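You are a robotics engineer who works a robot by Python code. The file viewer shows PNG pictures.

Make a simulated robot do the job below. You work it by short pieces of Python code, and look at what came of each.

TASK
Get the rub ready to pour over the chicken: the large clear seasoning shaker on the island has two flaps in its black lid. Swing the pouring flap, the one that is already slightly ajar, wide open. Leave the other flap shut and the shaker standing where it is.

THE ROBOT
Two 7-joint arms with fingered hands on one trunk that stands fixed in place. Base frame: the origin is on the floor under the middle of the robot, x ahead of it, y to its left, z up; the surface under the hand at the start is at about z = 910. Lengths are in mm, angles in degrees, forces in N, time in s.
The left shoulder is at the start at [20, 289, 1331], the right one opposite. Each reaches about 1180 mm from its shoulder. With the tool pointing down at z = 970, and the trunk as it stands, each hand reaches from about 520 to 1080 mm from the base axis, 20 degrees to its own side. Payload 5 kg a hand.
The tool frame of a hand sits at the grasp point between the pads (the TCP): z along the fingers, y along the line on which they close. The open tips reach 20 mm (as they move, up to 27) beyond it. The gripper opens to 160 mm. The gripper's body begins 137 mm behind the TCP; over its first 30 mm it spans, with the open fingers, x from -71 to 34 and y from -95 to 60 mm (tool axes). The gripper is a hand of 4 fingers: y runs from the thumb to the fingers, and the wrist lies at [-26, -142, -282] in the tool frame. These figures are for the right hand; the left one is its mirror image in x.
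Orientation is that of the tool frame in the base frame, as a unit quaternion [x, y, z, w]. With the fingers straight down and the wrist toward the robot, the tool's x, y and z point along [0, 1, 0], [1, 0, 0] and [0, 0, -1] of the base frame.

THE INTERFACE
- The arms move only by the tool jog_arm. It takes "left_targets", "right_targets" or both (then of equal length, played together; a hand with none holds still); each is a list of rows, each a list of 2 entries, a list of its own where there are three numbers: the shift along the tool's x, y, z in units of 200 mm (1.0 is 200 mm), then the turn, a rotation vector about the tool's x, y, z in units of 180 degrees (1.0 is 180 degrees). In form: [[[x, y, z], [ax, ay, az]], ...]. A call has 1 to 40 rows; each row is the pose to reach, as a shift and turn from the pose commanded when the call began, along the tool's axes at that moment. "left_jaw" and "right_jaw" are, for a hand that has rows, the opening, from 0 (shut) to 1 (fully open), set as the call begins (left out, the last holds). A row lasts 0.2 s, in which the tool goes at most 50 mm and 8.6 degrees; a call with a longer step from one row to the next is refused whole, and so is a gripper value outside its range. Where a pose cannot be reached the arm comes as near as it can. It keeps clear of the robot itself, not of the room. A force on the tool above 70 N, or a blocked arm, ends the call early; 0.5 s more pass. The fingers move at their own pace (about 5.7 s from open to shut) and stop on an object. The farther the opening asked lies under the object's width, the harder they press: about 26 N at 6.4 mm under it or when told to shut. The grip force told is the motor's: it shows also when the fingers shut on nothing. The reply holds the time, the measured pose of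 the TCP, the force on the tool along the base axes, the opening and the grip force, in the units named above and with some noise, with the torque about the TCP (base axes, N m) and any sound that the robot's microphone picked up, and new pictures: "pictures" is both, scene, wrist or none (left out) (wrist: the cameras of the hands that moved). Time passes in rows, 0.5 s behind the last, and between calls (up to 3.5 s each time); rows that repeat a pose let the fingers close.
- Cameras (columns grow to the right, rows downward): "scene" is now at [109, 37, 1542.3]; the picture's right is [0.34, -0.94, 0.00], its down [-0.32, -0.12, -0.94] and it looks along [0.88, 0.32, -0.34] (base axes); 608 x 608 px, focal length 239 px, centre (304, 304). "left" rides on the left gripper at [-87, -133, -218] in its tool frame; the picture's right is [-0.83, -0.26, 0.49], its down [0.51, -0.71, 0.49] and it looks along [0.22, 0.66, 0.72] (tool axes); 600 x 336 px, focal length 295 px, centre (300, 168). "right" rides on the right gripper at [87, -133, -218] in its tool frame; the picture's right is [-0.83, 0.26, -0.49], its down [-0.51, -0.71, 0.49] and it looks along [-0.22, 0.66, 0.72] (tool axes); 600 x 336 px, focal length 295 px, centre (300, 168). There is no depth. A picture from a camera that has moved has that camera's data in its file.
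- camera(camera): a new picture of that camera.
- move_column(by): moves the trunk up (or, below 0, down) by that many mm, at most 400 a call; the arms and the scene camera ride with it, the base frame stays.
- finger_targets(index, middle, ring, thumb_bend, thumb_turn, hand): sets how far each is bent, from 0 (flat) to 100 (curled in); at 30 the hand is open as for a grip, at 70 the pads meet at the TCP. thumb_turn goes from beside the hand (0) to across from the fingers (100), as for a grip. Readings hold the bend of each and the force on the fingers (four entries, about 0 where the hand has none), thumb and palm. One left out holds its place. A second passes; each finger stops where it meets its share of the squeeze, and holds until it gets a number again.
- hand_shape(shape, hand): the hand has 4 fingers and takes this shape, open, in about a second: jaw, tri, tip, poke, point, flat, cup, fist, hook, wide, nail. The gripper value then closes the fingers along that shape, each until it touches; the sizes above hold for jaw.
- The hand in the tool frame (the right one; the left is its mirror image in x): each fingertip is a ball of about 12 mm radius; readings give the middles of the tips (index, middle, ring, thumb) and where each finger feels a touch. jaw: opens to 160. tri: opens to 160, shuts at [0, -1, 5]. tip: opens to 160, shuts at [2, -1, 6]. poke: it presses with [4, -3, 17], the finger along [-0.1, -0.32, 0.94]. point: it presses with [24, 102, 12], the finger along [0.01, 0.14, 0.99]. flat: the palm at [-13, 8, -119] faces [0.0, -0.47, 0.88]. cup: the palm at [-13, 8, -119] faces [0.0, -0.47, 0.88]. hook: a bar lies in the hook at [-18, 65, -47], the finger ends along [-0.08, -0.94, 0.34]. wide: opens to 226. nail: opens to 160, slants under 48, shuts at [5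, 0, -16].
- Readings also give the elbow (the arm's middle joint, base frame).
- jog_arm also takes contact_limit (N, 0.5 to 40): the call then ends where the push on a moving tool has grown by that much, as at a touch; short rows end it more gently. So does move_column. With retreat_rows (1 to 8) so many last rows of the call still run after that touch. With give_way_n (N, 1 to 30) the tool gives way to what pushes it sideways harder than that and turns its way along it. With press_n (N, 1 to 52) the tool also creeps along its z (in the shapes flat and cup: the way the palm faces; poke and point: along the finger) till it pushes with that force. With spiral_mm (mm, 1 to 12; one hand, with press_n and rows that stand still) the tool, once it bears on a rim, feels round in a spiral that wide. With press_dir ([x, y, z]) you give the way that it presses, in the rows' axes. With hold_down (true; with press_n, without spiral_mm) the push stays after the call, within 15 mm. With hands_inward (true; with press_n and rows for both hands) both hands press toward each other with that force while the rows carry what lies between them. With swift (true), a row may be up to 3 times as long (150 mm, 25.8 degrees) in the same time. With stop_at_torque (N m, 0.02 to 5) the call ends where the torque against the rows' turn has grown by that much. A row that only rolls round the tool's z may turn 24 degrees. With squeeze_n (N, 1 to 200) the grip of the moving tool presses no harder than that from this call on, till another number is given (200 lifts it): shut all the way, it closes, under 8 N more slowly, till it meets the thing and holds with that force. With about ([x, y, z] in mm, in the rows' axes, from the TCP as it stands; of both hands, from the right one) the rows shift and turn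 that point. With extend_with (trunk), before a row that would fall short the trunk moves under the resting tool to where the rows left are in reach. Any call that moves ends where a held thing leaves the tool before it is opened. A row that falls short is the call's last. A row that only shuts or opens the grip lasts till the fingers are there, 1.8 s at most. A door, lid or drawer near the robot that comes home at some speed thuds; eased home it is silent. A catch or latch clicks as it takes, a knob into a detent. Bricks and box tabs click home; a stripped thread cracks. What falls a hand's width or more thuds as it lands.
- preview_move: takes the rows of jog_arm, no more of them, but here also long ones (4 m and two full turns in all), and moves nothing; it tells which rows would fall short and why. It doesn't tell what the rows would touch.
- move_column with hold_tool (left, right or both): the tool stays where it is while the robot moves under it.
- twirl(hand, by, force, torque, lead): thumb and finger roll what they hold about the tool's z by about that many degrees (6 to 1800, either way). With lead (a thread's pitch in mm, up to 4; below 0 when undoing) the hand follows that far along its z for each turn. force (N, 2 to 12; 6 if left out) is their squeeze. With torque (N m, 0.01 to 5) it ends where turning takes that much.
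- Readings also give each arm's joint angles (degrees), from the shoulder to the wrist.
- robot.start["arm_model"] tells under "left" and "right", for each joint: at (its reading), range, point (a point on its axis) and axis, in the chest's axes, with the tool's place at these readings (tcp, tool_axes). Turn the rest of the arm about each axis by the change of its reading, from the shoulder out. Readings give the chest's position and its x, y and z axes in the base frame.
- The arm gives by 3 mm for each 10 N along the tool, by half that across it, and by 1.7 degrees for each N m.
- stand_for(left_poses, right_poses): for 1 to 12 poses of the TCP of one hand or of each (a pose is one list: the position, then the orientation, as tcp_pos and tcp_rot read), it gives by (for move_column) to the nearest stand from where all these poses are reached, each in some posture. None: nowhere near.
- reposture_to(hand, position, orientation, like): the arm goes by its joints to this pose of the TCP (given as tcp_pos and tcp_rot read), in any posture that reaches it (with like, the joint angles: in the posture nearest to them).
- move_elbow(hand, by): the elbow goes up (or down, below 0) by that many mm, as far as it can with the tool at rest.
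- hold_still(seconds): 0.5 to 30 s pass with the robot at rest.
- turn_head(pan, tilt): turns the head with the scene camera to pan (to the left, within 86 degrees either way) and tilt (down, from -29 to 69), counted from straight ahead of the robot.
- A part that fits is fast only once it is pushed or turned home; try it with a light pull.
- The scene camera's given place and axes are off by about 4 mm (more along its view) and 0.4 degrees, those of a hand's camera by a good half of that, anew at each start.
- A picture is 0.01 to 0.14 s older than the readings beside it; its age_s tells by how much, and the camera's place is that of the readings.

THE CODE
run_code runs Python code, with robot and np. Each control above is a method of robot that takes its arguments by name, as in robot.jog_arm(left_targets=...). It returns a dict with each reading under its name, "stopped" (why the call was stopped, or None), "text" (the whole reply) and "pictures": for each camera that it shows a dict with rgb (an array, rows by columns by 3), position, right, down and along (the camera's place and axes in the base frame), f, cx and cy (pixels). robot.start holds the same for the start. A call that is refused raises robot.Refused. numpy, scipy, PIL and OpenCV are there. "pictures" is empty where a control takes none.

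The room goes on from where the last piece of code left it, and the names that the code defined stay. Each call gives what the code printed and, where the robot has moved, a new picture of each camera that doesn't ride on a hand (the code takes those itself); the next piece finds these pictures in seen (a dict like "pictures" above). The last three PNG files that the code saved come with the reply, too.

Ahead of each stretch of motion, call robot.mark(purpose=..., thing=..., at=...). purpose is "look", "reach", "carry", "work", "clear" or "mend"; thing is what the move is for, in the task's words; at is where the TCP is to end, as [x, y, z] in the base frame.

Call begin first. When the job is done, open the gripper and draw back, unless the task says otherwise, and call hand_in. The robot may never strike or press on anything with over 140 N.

Request:
begin()

```text
The code runs in /workdir/runs/start0.
time_s: 0.0
left_tcp_pos: [600.1, 574.1, 1219.7]
left_tcp_rot: [0.707, 0.707, -0.001, -0.001]
left_force: [0.6, 0.0, 0.3]
left_ft_torque: [-0.03, -0.04, 0.0]
left_finger_gap: 159.6
left_grasp_force: 0.0
left_shape: jaw
left_bend: [30.0, 30.0, 30.0, 30.0, 97.0]
left_finger forces: [0.1, 0.1, 0.0, 0.1, 0.0, 0.1]
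left_fingertips: [[-11.4, 91.0, 5.0], [19.0, 92.7, 5.9], [48.4, 93.4, 0.5], [0.1, -93.2, 3.1]]
left_joint angles: [170.9, 23.8, -24.9, 109.1, 8.6, -20.2, -41.9]
left_elbow: [115.4, 484.3, 1727.9]
right_tcp_pos: [698.6, 36.5, 1250.3]
right_tcp_rot: [0.707, 0.707, -0.001, 0.0]
right_force: [0.2, 0.5, 0.1]
right_ft_torque: [0.0, 0.01, 0.0]
right_finger_gap: 159.8
right_grasp_force: 0.0
right_shape: jaw
right_bend: [30.0, 30.0, 30.0, 30.0, 97.0]
right_finger forces: [0.0, 0.0, 0.0, 0.0, 0.1, 0.1]
right_fingertips: [[10.5, 91.4, 5.4], [-19.3, 91.7, 6.2], [-47.4, 93.5, 0.1], [0.3, -93.5, 2.6]]
right_joint angles: [137.9, 9.0, 55.6, 93.9, 99.9, 57.1, -101.1]
right_elbow: [333.2, -329.6, 1649.1]
trunk travel left (down, up): [-333.0, 357.0]
chest position: [9.2, 3.2, 1329.7]
chest axes: [[1.0, -0.0002, -0.0067], [0.0002, 1.0, -0.0031], [0.0067, 0.0031, 1.0]]
head pan, tilt: [20.0, 19.6]
at 0 s; pictures: scene
```

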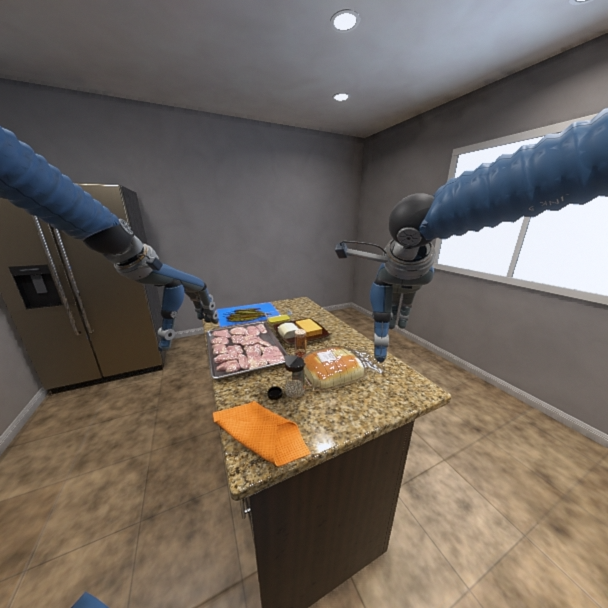

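```python
from PIL import Image
import cv2
print(robot.start.keys())
print(robot.start["arm_model"])
def save(p,name,box=None,s=1):
    im=Image.fromarray(p['rgb'])
    if box: im=im.crop(box)
    im=im.resize((int(im.width*s),int(im.height*s)),Image.BICUBIC)
    im.save(name)
S0=robot.camera(camera='scene')['pictures']['scene']
L0=robot.camera(camera='left')['pictures']['left']
R0=robot.camera(camera='right')['pictures']['right']
for p in (S0,L0,R0): print({k:v for k,v in p.items() if k!='rgb'})
save(S0,'s.png',(220,290,380,450),6)
save(L0,'l.png',None,2)
save(R0,'r.png',None,2)
```

```text
dict_keys(['stopped', 'text', 'time_s', 'left_tcp_pos', 'left_tcp_rot', 'left_force', 'left_ft_torque', 'left_finger_gap', 'left_grasp_force', 'left_shape', 'left_bend', 'left_finger forces', 'left_fingertips', 'left_joint angles', 'left_elbow', 'right_tcp_pos', 'right_tcp_rot', 'right_force', 'right_ft_torque', 'right_finger_gap', 'right_grasp_force', 'right_shape', 'right_bend', 'right_finger forces', 'right_fingertips', 'right_joint angles', 'right_elbow', 'trunk travel left (down, up)', 'chest position', 'chest axes', 'head pan, tilt', 'pictures', 'arm_model'])
{'left': {'at': [170.85, 23.77, -24.88, 109.07, 8.65, -20.24, -41.94], 'range': [[-66.0, 170.0], [-23.0, 147.0], [-147.0, 147.0], [2.0, 144.0], [-164.0, 164.0], [-115.0, 115.0], [-172.0, 172.0]], 'point': [[11.1, 204.1, 1.6], [11.1, 285.0, 1.9], [29.8, 338.7, 123.4], [103.6, 477.3, 396.4], [220.7, 525.7, 345.5], [438.9, 591.5, 181.6], [472.6, 591.7, 138.1]], 'axis': [[0.0, -1.0, -0.0031], [-0.9883, -0.0005, 0.1524], [-0.1394, -0.4003, -0.9057], [-0.4716, 0.8311, -0.2947], [-0.7774, -0.2341, 0.5838], [0.5288, -0.7458, 0.4051], [-0.6116, -0.0039, 0.7912]], 'slides': [False, False, False, False, False, False, False], 'tcp':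 [584.8, 566.5, -98.7], 'tool_axes': [[0.0, 1.0, 0.0049], [0.9999, 0.0, 0.0123], [0.0123, 0.0049, -0.9999]]}, 'right': {'at': [137.88, 9.01, 55.64, 93.94, 99.89, 57.07, -101.14], 'range': [[-66.0, 170.0], [-23.0, 147.0], [-147.0, 147.0], [2.0, 144.0], [-164.0, 164.0], [-115.0, 115.0], [-172.0, 172.0]], 'point': [[11.1, -212.3, 0.4], [11.1, -293.2, 0.1], [99.3, -314.5, 98.9], [322.7, -336.0, 319.9], [407.5, -230.5, 301.5], [536.9, 1.1, 209.9], [570.5, 1.3, 166.3]], 'axis': [[0.0, -1.0, -0.0031], [0.7462, 0.0021, -0.6657], [0.6575, -0.1589, 0.7365], [-0.5571, 0.5555, 0.6172], [0.4609, 0.8252, -0.3266], [-0.7762, 0.1964, -0.5991], [0.6117, 0.0041, -0.7911]], 'slides': [False, False, False, False, False, False, False], 'tcp': [682.8, 29.0, -70.2], 'tool_axes': [[0.0002, 1.0, 0.0053], [0.9999, -0.0002, 0.0124], [0.0124, 0.0053, -0.9999]]}}
{'position': array([ 109. ,   37. , 1542.3]), 'right': array([ 3.414e-01, -9.399e-01,  6.000e-04]), 'down': array([-0.3221, -0.1176, -0.9394]), 'along': array([ 0.883 ,  0.3205, -0.3429]), 'f': 239.2, 'cx': 304.0, 'cy': 304.0, 'age_s': 0.028}
{'position': array([ 469.6,  487.7, 1436.4]), 'right': array([-0.2588, -0.8355, -0.4848]), 'down': array([-0.7097,  0.5049, -0.4913]), 'along': array([ 0.6552,  0.2169, -0.7236]), 'f': 295.0, 'cx': 300.0, 'cy': 168.0, 'age_s': 0.042}
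{'position': array([ 566.4,  123.7, 1467.6]), 'right': array([ 0.2586, -0.834 ,  0.4874]), 'down': array([-0.71  , -0.5063, -0.4896]), 'along': array([ 0.655 , -0.2194, -0.723 ]), 'f': 295.0, 'cx': 300.0, 'cy': 168.0, 'age_s': 0.054}
at 0 s; pictures: s.png, l.png, r.png
```

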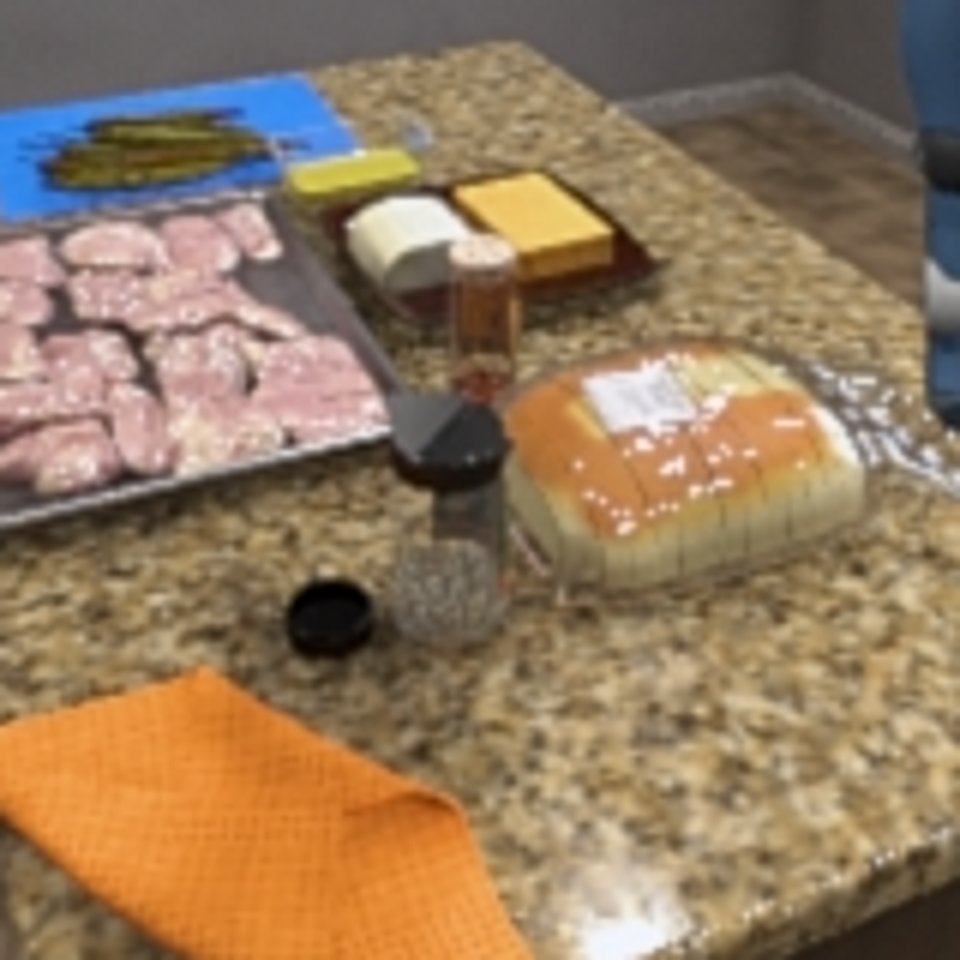

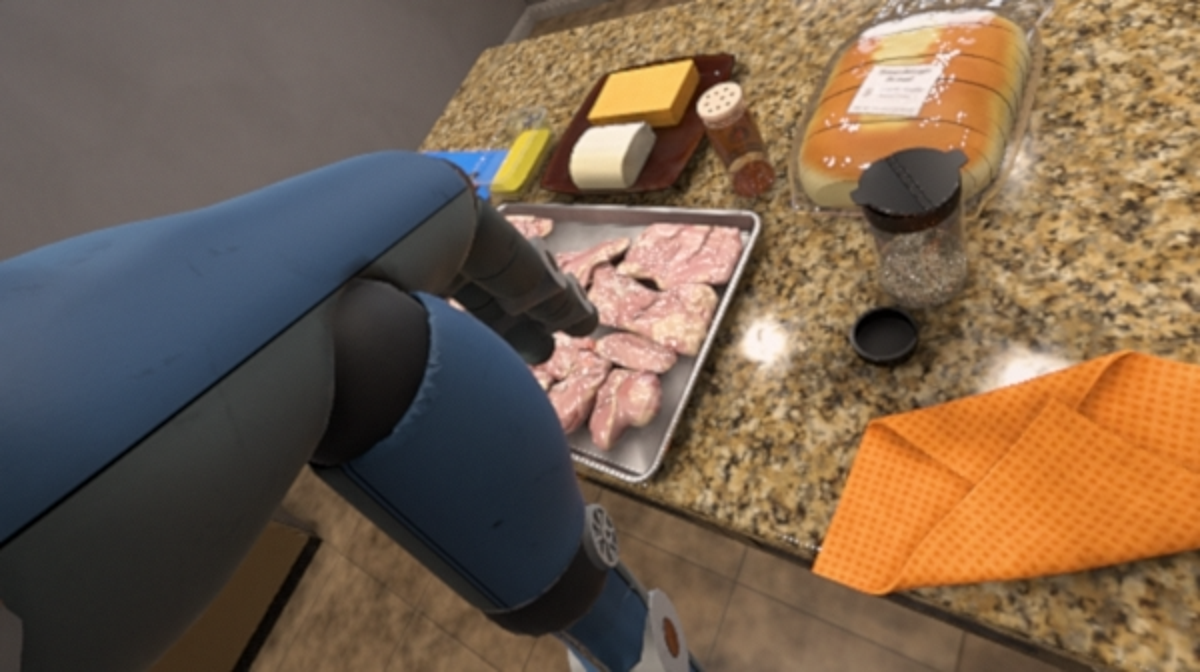

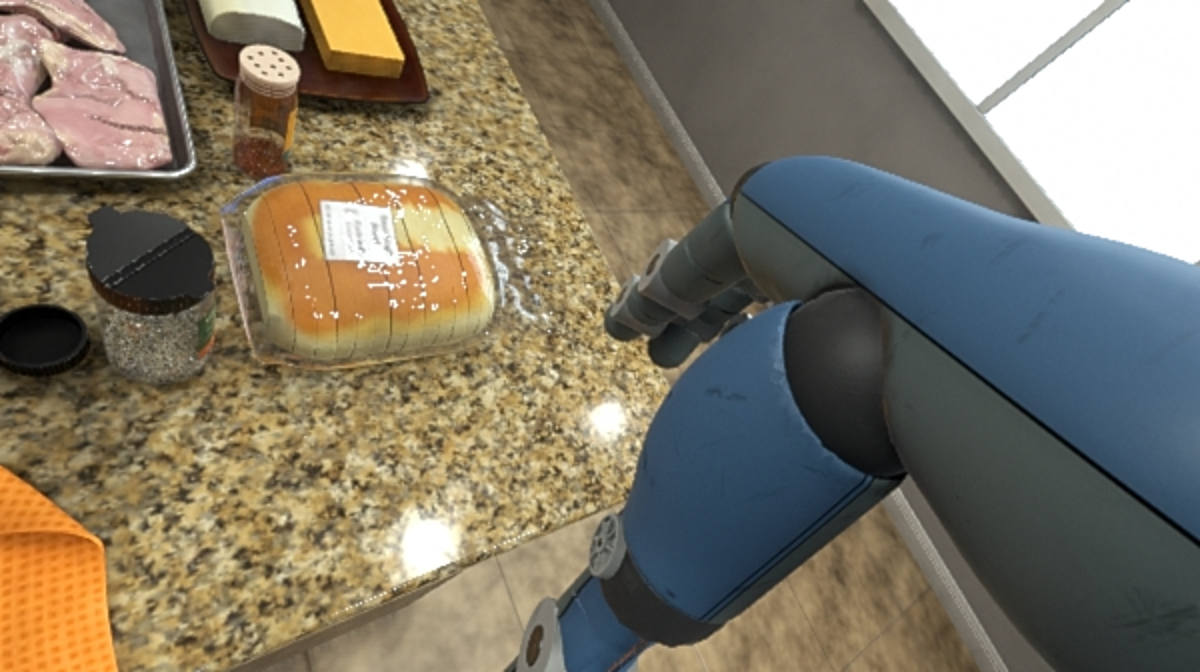

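```python
def avg(cam,n=6):
    ps=[robot.camera(camera=cam)['pictures'][cam] for _ in range(n)]
    p=dict(ps[-1]); p['rgb']=np.mean([q['rgb'].astype(float) for q in ps],0).round().astype(np.uint8)
    return p
from PIL import ImageDraw
def zoom(p,name,box,s,g=1.0,pts=(),tick=10):
    a=(255*(p['rgb']/255.)**g).astype(np.uint8)
    im=Image.fromarray(a).crop(box)
    im=im.resize((int(im.width*s),int(im.height*s)),Image.LANCZOS)
    d=ImageDraw.Draw(im)
    for x in range(int(np.ceil(box[0]/tick))*tick,box[2],tick):
        d.line([((x-box[0])*s,0),((x-box[0])*s,8)],fill='cyan'); d.text(((x-box[0])*s+2,8),str(x),fill='cyan')
    for y in range(int(np.ceil(box[1]/tick))*tick,box[3],tick):
        d.line([(0,(y-box[1])*s),(8,(y-box[1])*s)],fill='cyan'); d.text((10,(y-box[1])*s-4),str(y),fill='cyan')
    for q in pts:
        u,v=(q[0]-box[0])*s,(q[1]-box[1])*s
        d.ellipse([u-1.5,v-1.5,u+1.5,v+1.5],fill=q[2] if len(q)>2 else 'red')
    im.save(name)
S0=avg('scene');L0=avg('left');R0=avg('right')
zoom(S0,'s.png',(270,345,320,405),16,0.7)
zoom(L0,'l.png',(410,60,500,165),10,0.6)
zoom(R0,'r.png',(30,90,125,200),10,0.6)
```

```text
at 0 s; pictures: s.png, l.png, r.png
```

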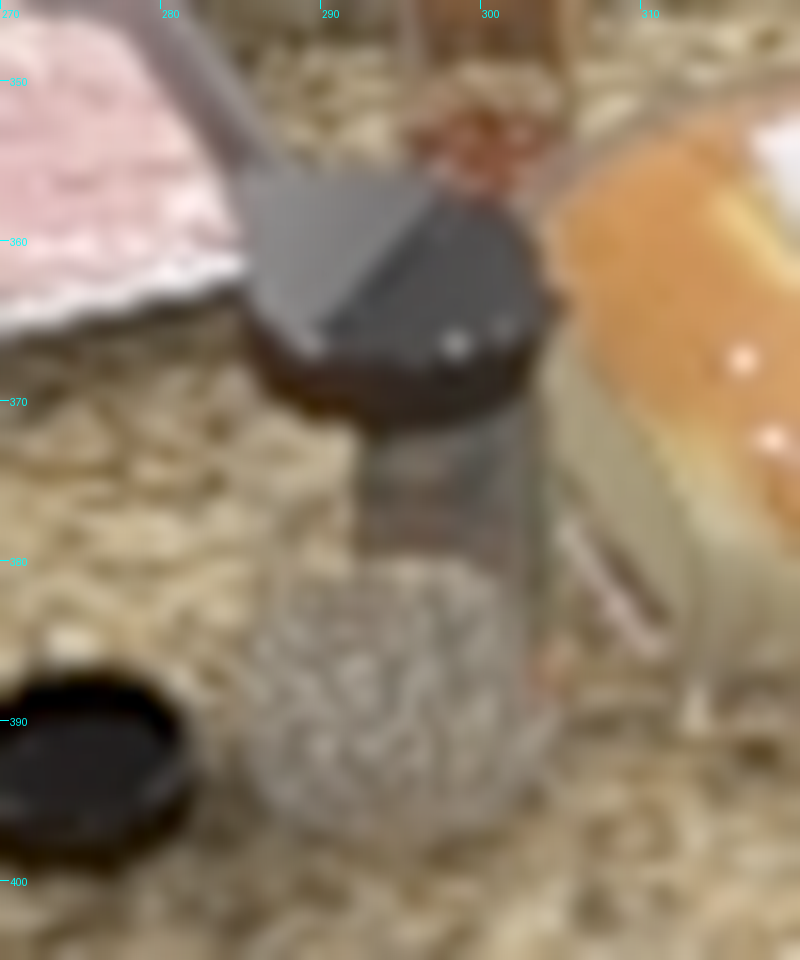

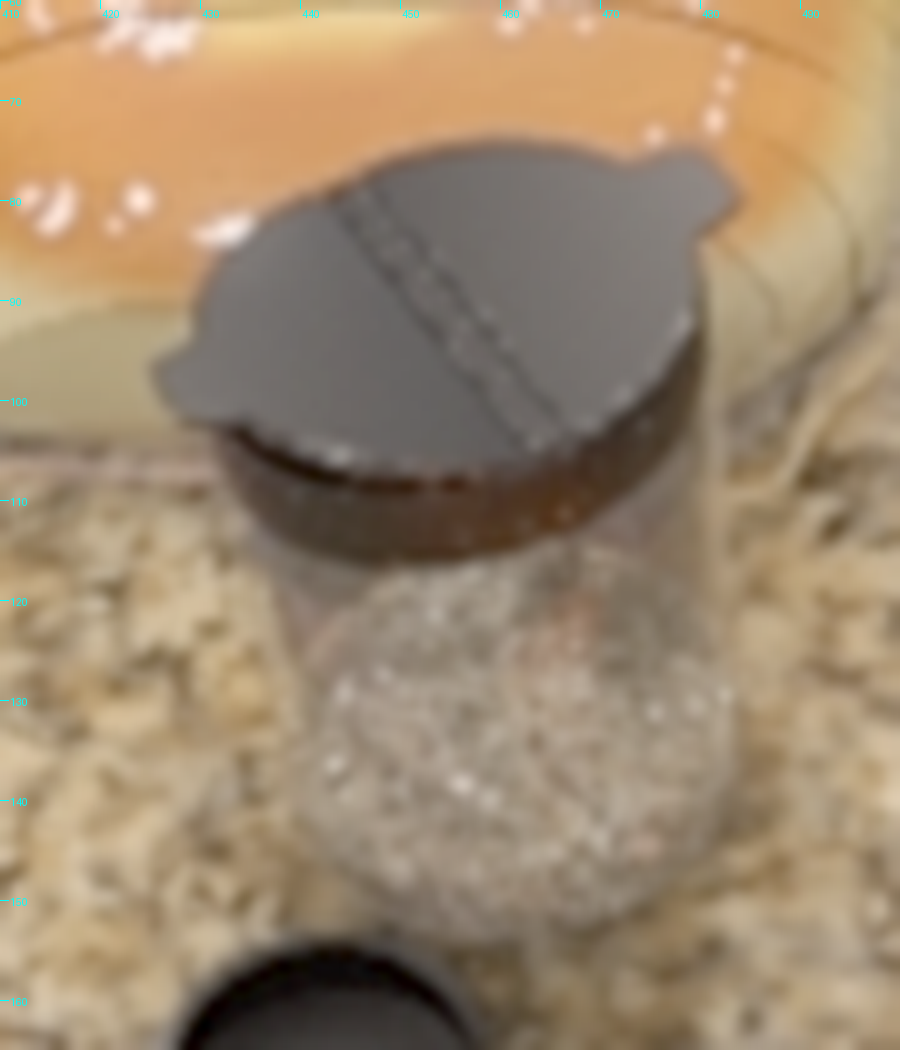

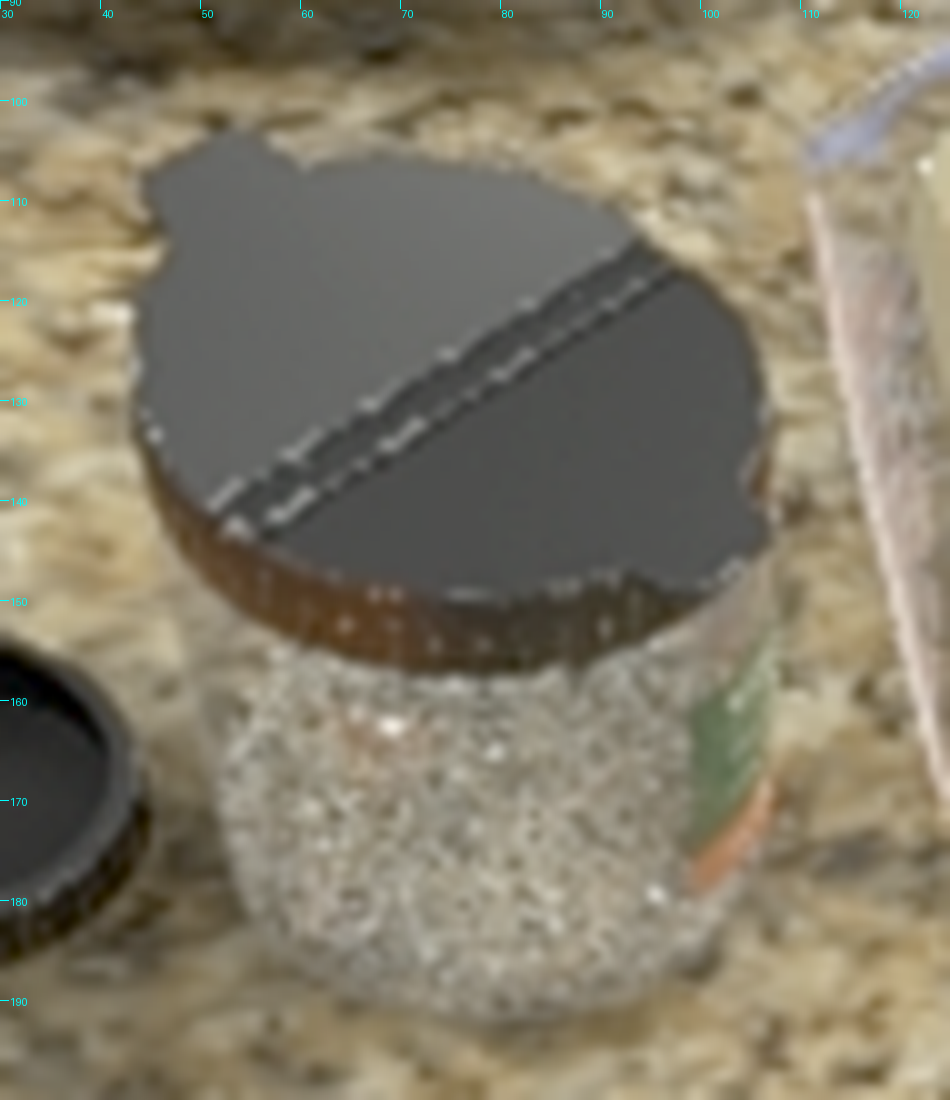

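```python
def ray(p,u,v):
    d=p['along']+p['right']*(u-p['cx'])/p['f']+p['down']*(v-p['cy'])/p['f']
    return np.array(p['position'],float),d/np.linalg.norm(d)
def tri(*obs):
    A=np.zeros((3,3));b=np.zeros(3);rs=[]
    for p,u,v in obs:
        o,d=ray(p,u,v);M=np.eye(3)-np.outer(d,d);A+=M;b+=M@o;rs.append((o,M))
    X=np.linalg.solve(A,b)
    return X.round(1),[round(float(np.linalg.norm(M@(X-o))),1) for o,M in rs]
def proj(p,X):
    d=np.asarray(X,float)-p['position']
    z=d@p['along']
    return np.stack([p['cx']+p['f']*(d@p['right'])/z,p['cy']+p['f']*(d@p['down'])/z],-1)
def onz(p,u,v,z):
    o,d=ray(p,u,v);return (o+d*(z-o[2])/d[2]).round(1)
print('ajar far',tri((L0,425,96),(R0,54.5,102.5)))
print('ajar near',tri((L0,428.5,102),(R0,44,108)))
print('shut far',tri((L0,479,74.5),(R0,107.5,144)))
print('shut near',tri((L0,484,80),(R0,99.5,149)))
print('hinge far',tri((L0,444.5,78.7),(R0,96,115)))
print('hinge near',tri((L0,464.5,104.5),(R0,53.5,143)))
print('hinge far',tri((L0,444.5,78.7),(R0,96,115),(S0,298,357.5)))
print('hinge near',tri((L0,464.5,104.5),(R0,53.5,143),(S0,289.7,366.5)))
print('cap',tri((L0,442.5,167),(R0,21,168),(S0,275,392)))
print('small shaker top',tri((L0,360,50),(R0,135,32),(S0,300.5,331.5)))
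for n,(u,v) in dict(breadL=(222/2,210/2),breadN=(255/2,360/2),tray=(190/2,175/2)).items(): print(n,onz(R0,u,v,925))
for n,(u,v) in dict(trayc1=(760/2,215/2),trayc2=(645/2,482/2),towel=(870/2,420/2),towel2=(1125/2,350/2),edge=(580/2,480/2),edge2=(1050/2,670/2)).items(): print(n,onz(L0,u,v,915))
```

```text
ajar far (array([ 811. ,  363.7, 1051.2]), [0.6, 0.6])
ajar near (array([ 796.3,  366.1, 1050.8]), [0.8, 0.8])
shut far (array([ 800.4,  280.7, 1039.9]), [1.4, 1.4])
shut near (array([ 786.5,  282.8, 1040.3]), [0.7, 0.7])
hinge far (array([ 830.8,  320. , 1041.8]), [0.1, 0.1])
hinge near (array([ 763.4,  328.3, 1040.9]), [1.4, 1.4])
hinge far (array([ 829.1,  320.8, 1044.6]), [0.8, 1.9, 1.9])
hinge near (array([ 762.6,  328.2, 1044.9]), [1.7, 2.8, 2.7])
cap (array([754.9, 386.2, 925.3]), [0.9, 1.6, 1.5])
small shaker top (array([1028.4,  389. , 1044.9]), [2.7, 1.6, 3.9])
breadL [940.1 370.3 925. ]
breadN [817.1 254.4 925. ]
tray [957.5 415.  925. ]
trayc1 [974.6 409.4 915. ]
trayc2 [741.4 652.1 915. ]
towel [693.3 439.7 915. ]
towel2 [652.  257.7 915. ]
edge [779. 720. 915.]
edge2 [490.9 436.6 915. ]
at 0 s; pictures: none, as the robot has not moved
```

```python
zoom(L0,'l.png',(380,0,540,190),6,0.8)
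zoom(R0,'r.png',(0,70,290,210),4,0.8,tick=20)
for a,b in [((848,112),(321,201)),((875,66),(388,207)),((943,63),(398,262)),((917,116),(326,259))]:
    print(tri((L0,a[0]/2,a[1]/2),(R0,b[0]/2,b[1]/2)))
# ortho views
def ortho(p,z,x0=600,x1=1100,y0=100,y1=600,s=1):
    xs=np.arange(x1,x0,-1/s);ys=np.arange(y1,y0,-1/s)
    X,Y=np.meshgrid(xs,ys,indexing='ij')
    uv=proj(p,np.stack([X,Y,np.full_like(X,z)],-1)).astype(np.float32)-0.5
    im=cv2.remap(p['rgb'],uv[...,0],uv[...,1],cv2.INTER_CUBIC)
    im=Image.fromarray(im);d=ImageDraw.Draw(im)
    for x in range(x0,x1,50): d.line([(0,(x1-x)*s),(im.width,(x1-x)*s)],fill=(0,255,255));d.text((2,(x1-x)*s-11),str(x),fill='white')
    for y in range(y0,y1,50): d.line([((y1-y)*s,0),((y1-y)*s,im.height)],fill=(0,255,255));d.text(((y1-y)*s-20,2),str(y),fill='white')
    return np.array(im)
Image.fromarray(np.vstack([np.hstack([ortho(p,z) for p in (L0,S0,R0)]) for z in (910,960)])).save('o.png')
```

```text
(array([963.9, 290. , 987. ]), [0.4, 0.4])
(array([999.4, 239. , 989.8]), [0.2, 0.2])
(array([946.7, 199.1, 989.1]), [1.3, 1.3])
(array([908.4, 251.2, 985.7]), [0.4, 0.4])
at 0 s; pictures: l.png, r.png, o.png
```

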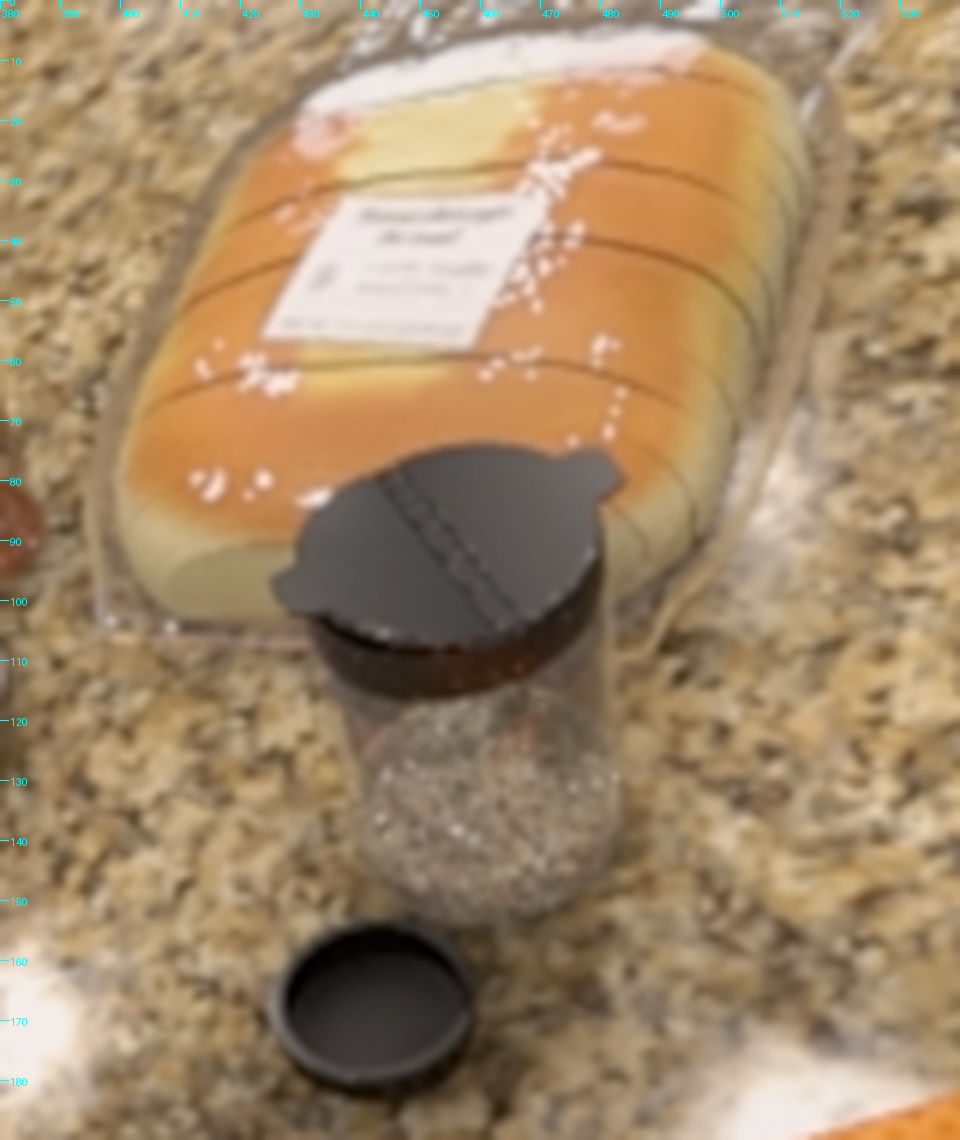

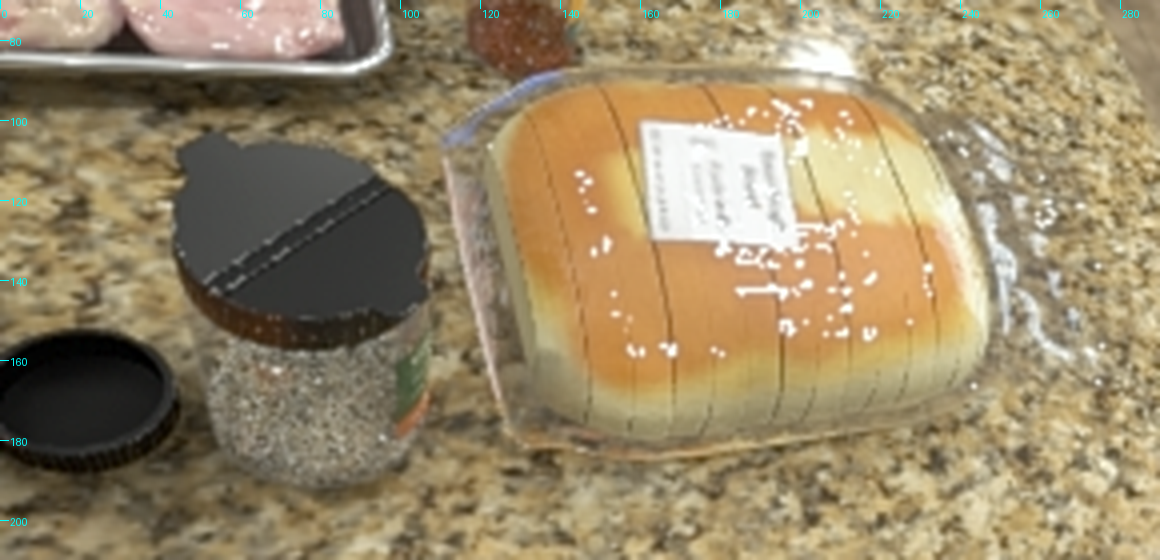

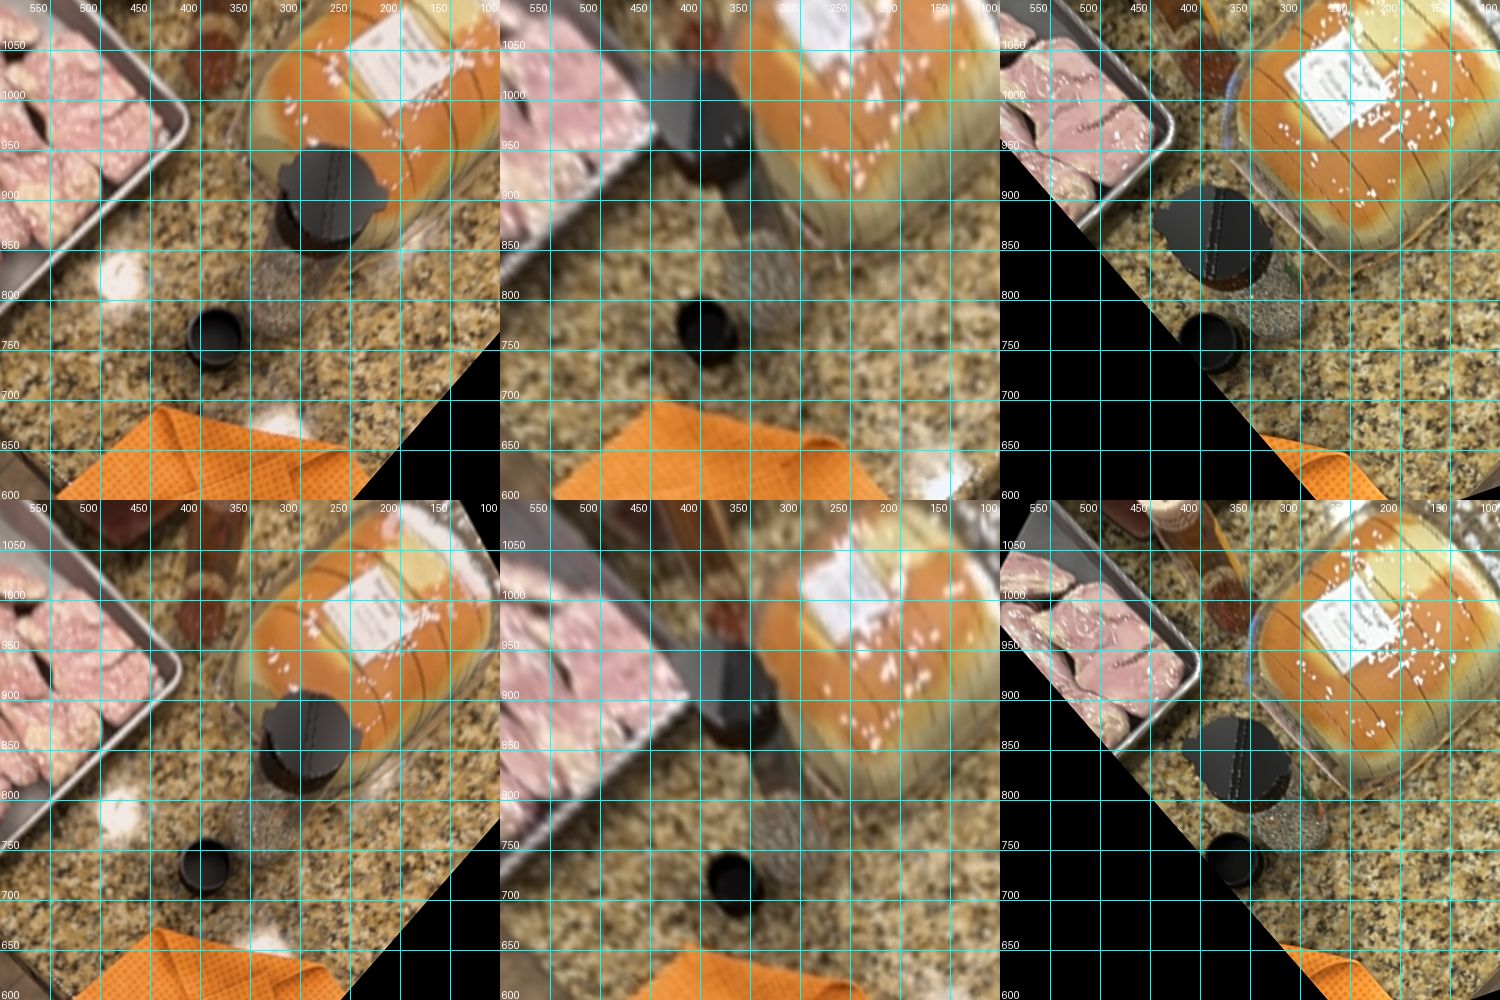

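```python
from scipy.spatial.transform import Rotation as Rot, Slerp
from scipy.interpolate import CubicSpline
cmd={h:(np.array(robot.start[h+'_tcp_pos'],float),Rot.from_quat(robot.start[h+'_tcp_rot'])) for h in ('left','right')}
def rows(h,poses):
    p0,R_=cmd[h]
    return [[(R_.inv().apply(p-p0)/200).tolist(),((R_.inv()*R).as_rotvec()/np.pi).tolist()] for p,R in poses]
def show(r,hs=('left','right')):
    print('t',r.get('time_s'),'stopped',r['stopped'])
    for k,v in r.items():
        if any(k.startswith(h) for h in hs) or not(k.startswith('left') or k.startswith('right') or k in('text','pictures','stopped','time_s','chest axes','head pan, tilt')): print(' ',k,v)
def ease(n): 
    t=np.arange(1,n+1)/n; return t*t*(3-2*t)
def bez(P,s):
    P=[np.array(p,float) for p in P]
    while len(P)>1: P=[a*(1-s)+b*s for a,b in zip(P[:-1],P[1:])]
    return P[0]
def path(h,P,R1,n):
    p0,R_=cmd[h]; sl=Slerp([0,1],Rot.concatenate([R_,R1]))
    return [(bez([p0]+list(P),s),sl(min(1,s))) for s in ease(n)]
def Rright(psi,pitch):
    a,b=np.radians([psi,pitch])
    z=np.array([np.cos(a)*np.cos(b),np.sin(a)*np.cos(b),-np.sin(b)]);y=np.array([np.sin(a),-np.cos(a),0]);x=np.cross(y,z)
    return Rot.from_matrix(np.c_[x,y,z])
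Rdown=Rot.from_matrix(np.array([[0,1,0],[1,0,0],[0,0,-1.]]))
def Rleft(az,up): return Rot.from_euler('z',az,degrees=True)*Rot.from_euler('y',-up,degrees=True)*Rdown
C=np.array([797,323.5,1041.])
RR=Rright(30,20); G=np.array([C[0],C[1],998])-RR.apply([0,0,5]); Gpre=G-RR.apply([0,0,85])
RL=Rleft(-68,9); tipL=np.array([-24,160,-35.])
u=np.array([np.cos(np.radians(82.5)),np.sin(np.radians(82.5)),0])
Lpre=C+u*95+[0,0,15]-RL.apply(tipL)
pr=path('right',[Gpre-RR.apply([0,0,90]),Gpre],RR,22); pl=path('left',[Lpre],RL,22)
print(G,Gpre,Lpre, np.degrees((cmd['right'][1].inv()*RR).magnitude()))
print(robot.preview_move(right_targets=rows('right',pr+[(G,RR)]),left_targets=rows('left',pl+[(C+u*-20+[0,0,30]-RL.apply(tipL),RL)]))['text'])
import itertools
box=np.array(list(itertools.product([-80,39],[-107,117],[-206,18])))
for p,R in pr[::2]: 
    B=p+R.apply(box); print(p.round(),B[np.argmin(B[:,2])].round(),(p+R.apply([87,-133,-218])).round(),(p+R.apply([-26,-142,-282])).round())
```

```text
[792.93101159 321.15076845 999.71010072] [ 723.75820868  281.21383206 1028.7818129 ] [774.5043188  568.12428645 996.40139367] 89.71682348125131
every row is in reach
left fingertips at the last pose, as now bent (base frame): [[783.0, 364.0, 1023.0], [812.0, 375.0, 1022.0], [839.0, 385.0, 1028.0], [726.0, 537.0, 996.0]]
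right fingertips at the last pose, as now bent (base frame): [[846.0, 246.0, 1010.0], [838.0, 240.0, 981.0], [825.0, 232.0, 956.0], [749.0, 402.0, 1000.0]]
[ 698.   39. 1248.] [ 591.  -40. 1229.] [ 565.  126. 1466.] [ 555.   12. 1530.]
[ 694.   57. 1231.] [ 584.  -17. 1206.] [ 558.  138. 1450.] [ 542.   22. 1507.]
[ 688.   87. 1203.] [ 575.   24. 1166.] [ 547.  159. 1421.] [ 519.   40. 1467.]
[ 683.  124. 1168.] [ 567.   78. 1116.] [ 533.  185. 1384.] [ 491.   65. 1413.]
[ 680.  163. 1132.] [ 565.  138. 1066.] [ 519.  212. 1343.] [ 462.   95. 1352.]
[ 681.  199. 1100.] [ 571.  199. 1022.] [ 507.  237. 1303.] [ 437.  129. 1289.]
[ 686.  229. 1073.] [585. 254. 988.] [ 500.  260. 1265.] [ 419.  164. 1230.]
[ 696.  252. 1053.] [605. 300. 965.] [ 498.  279. 1234.] [ 410.  199. 1179.]
[ 707.  267. 1040.] [628. 334. 953.] [ 499.  293. 1210.] [ 409.  230. 1141.]
[ 717.  277. 1032.] [648. 356. 948.] [ 502.  303. 1194.] [ 412.  253. 1115.]
[ 723.  281. 1029.] [660. 367. 947.] [ 505.  308. 1186.] [ 415.  266. 1102.]
at 0 s; pictures: scene
```

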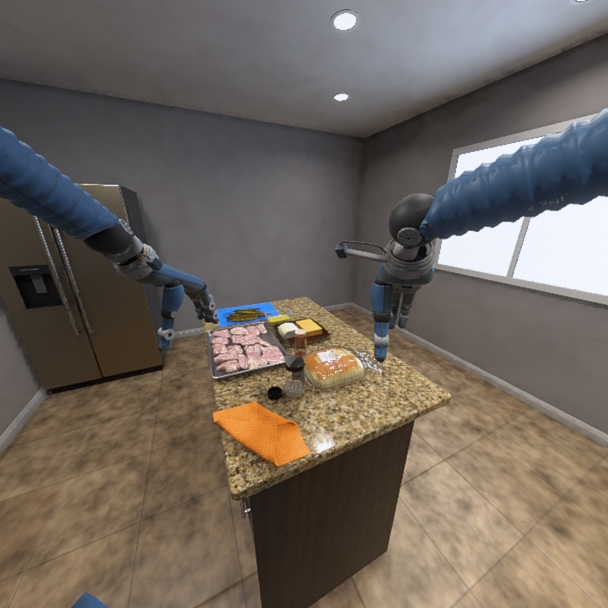

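```python
robot.mark(purpose='reach',thing='large clear seasoning shaker',at=G.round().tolist())
r=robot.hand_shape(shape='tri',hand='right')
r=robot.finger_targets(index=0,middle=90,ring=90,hand='left')
show(r)
L1=robot.camera(camera='left')['pictures']['left'];R1=robot.camera(camera='right')['pictures']['right'];S1=robot.camera(camera='scene')['pictures']['scene']
save(L1,'l.png',None,2);save(R1,'r.png',None,2);save(S1,'s.png',(90,200,450,400),4)
```

```text
t 3.2 stopped None
  left_tcp_pos [600.1, 573.1, 1221.3]
  left_tcp_rot [0.707, 0.707, -0.001, -0.001]
  left_force [0.1, 0.3, -0.2]
  left_mean force [-0.14, 0.01, 0.0]
  left_ft_torque [0.02, 0.0, 0.0]
  left_finger_gap 171.1
  left_grasp_force 0.1
  left_shape fingers
  left_bend [29.0, 72.0, 71.0, 33.0, 97.0]
  left_finger forces [0.1, 0.0, 0.0, 0.1, 0.0, 0.0]
  left_fingertips [[-14.3, 93.0, 4.6], [19.3, 14.8, -7.8], [49.5, 11.6, -7.1], [0.1, -93.2, 3.1]]
  left_joint angles [170.9, 23.1, -25.2, 109.2, 10.4, -20.5, -43.3]
  left_elbow [114.7, 478.5, 1725.1]
  right_tcp_pos [698.5, 36.1, 1250.0]
  right_tcp_rot [0.707, 0.707, -0.001, 0.0]
  right_force [0.2, 0.0, 0.5]
  right_mean force [-0.02, -0.11, -0.11]
  right_ft_torque [-0.03, -0.02, 0.02]
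  right_finger_gap 158.7
  right_grasp_force 0.0
  right_shape tri
  right_bend [30.0, 30.0, 95.0, 30.0, 97.0]
  right_finger forces [0.1, 0.0, 0.0, 0.0, 0.0, 0.0]
  right_fingertips [[15.7, 92.1, 4.7], [-16.3, 91.9, 6.1], [-45.6, -10.9, -85.8], [0.3, -93.5, 2.6]]
  right_joint angles [137.9, 9.0, 55.7, 93.9, 100.0, 57.2, -101.3]
  right_elbow [333.2, -329.6, 1649.1]
  trunk travel left (down, up) [-333.0, 357.0]
  chest position [8.9, 3.0, 1329.5]
at 3 s; pictures: scene, l.png, r.png, s.png
```

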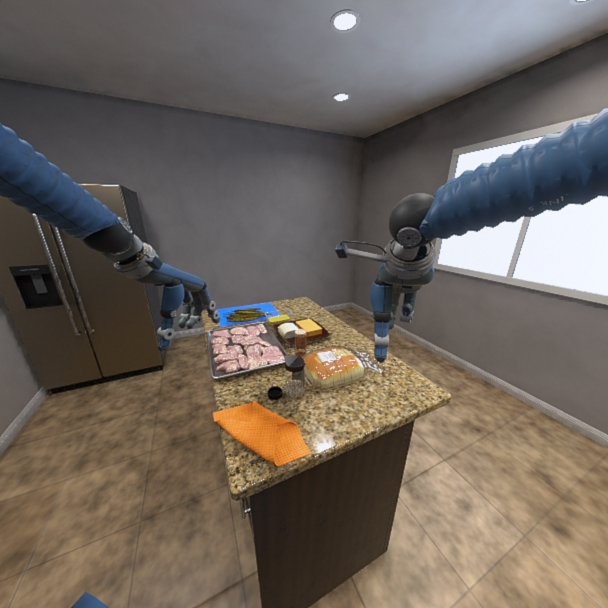

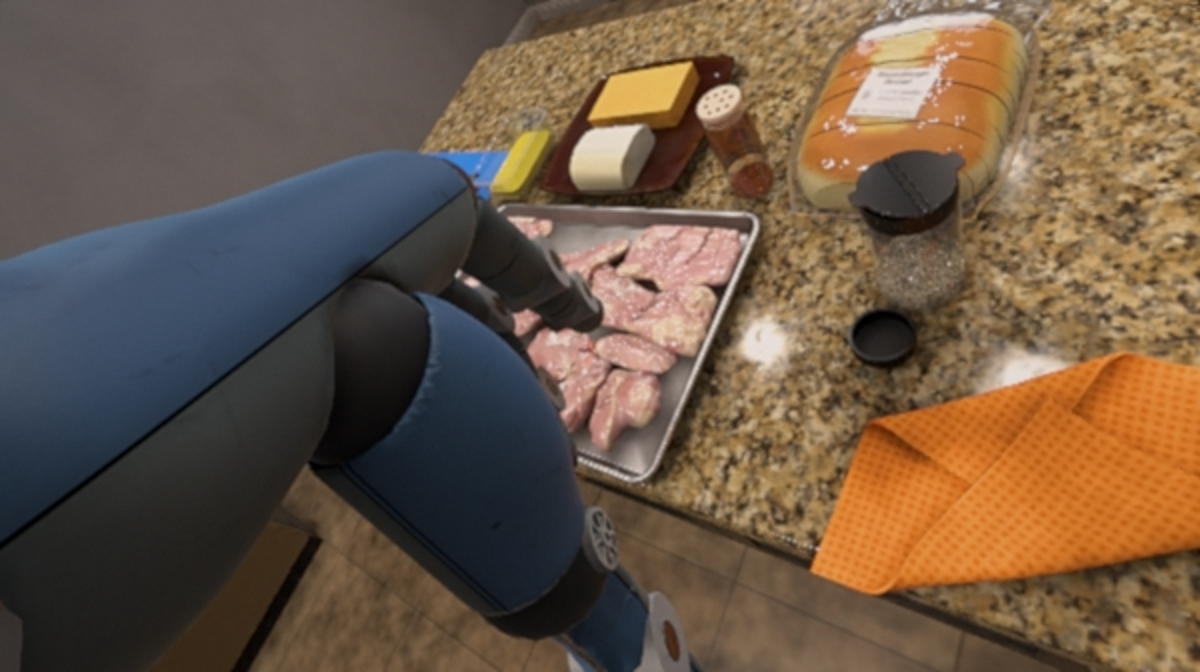

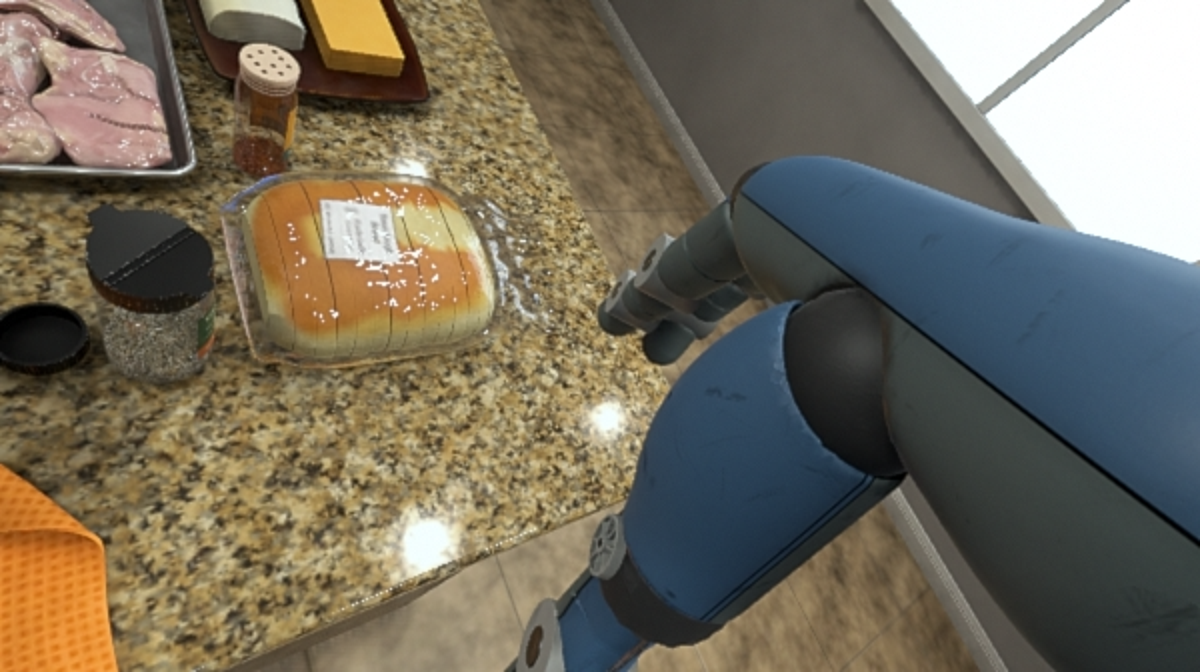

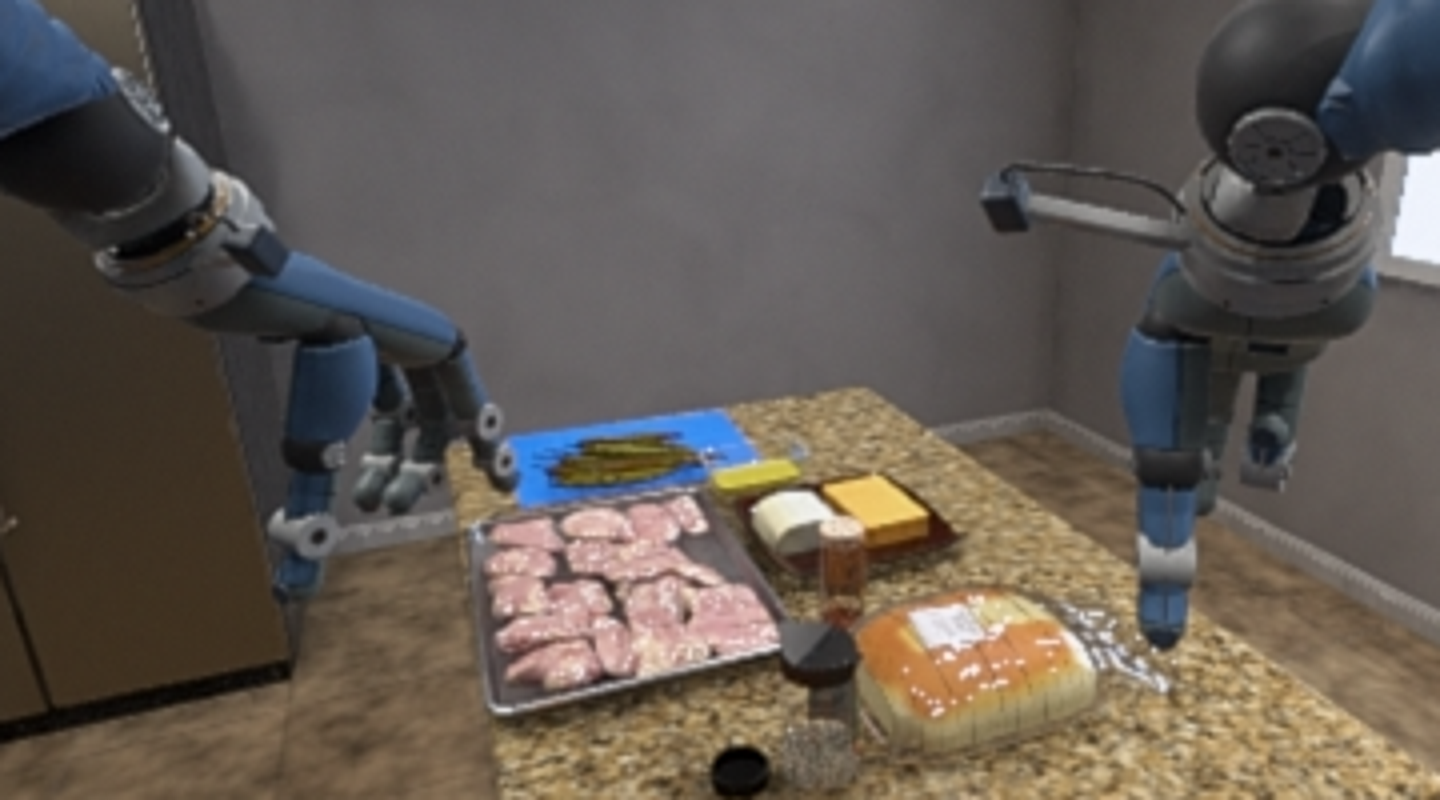

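```python
r=robot.camera(camera='left');print(r['text'])
L1=r['pictures']['left'];S1=robot.camera(camera='scene')['pictures']['scene']
save(L1,'l.png',None,2);save(S1,'s.png',(90,200,450,400),4)
```

```text
taken
at 3 s; pictures: l.png, s.png
```

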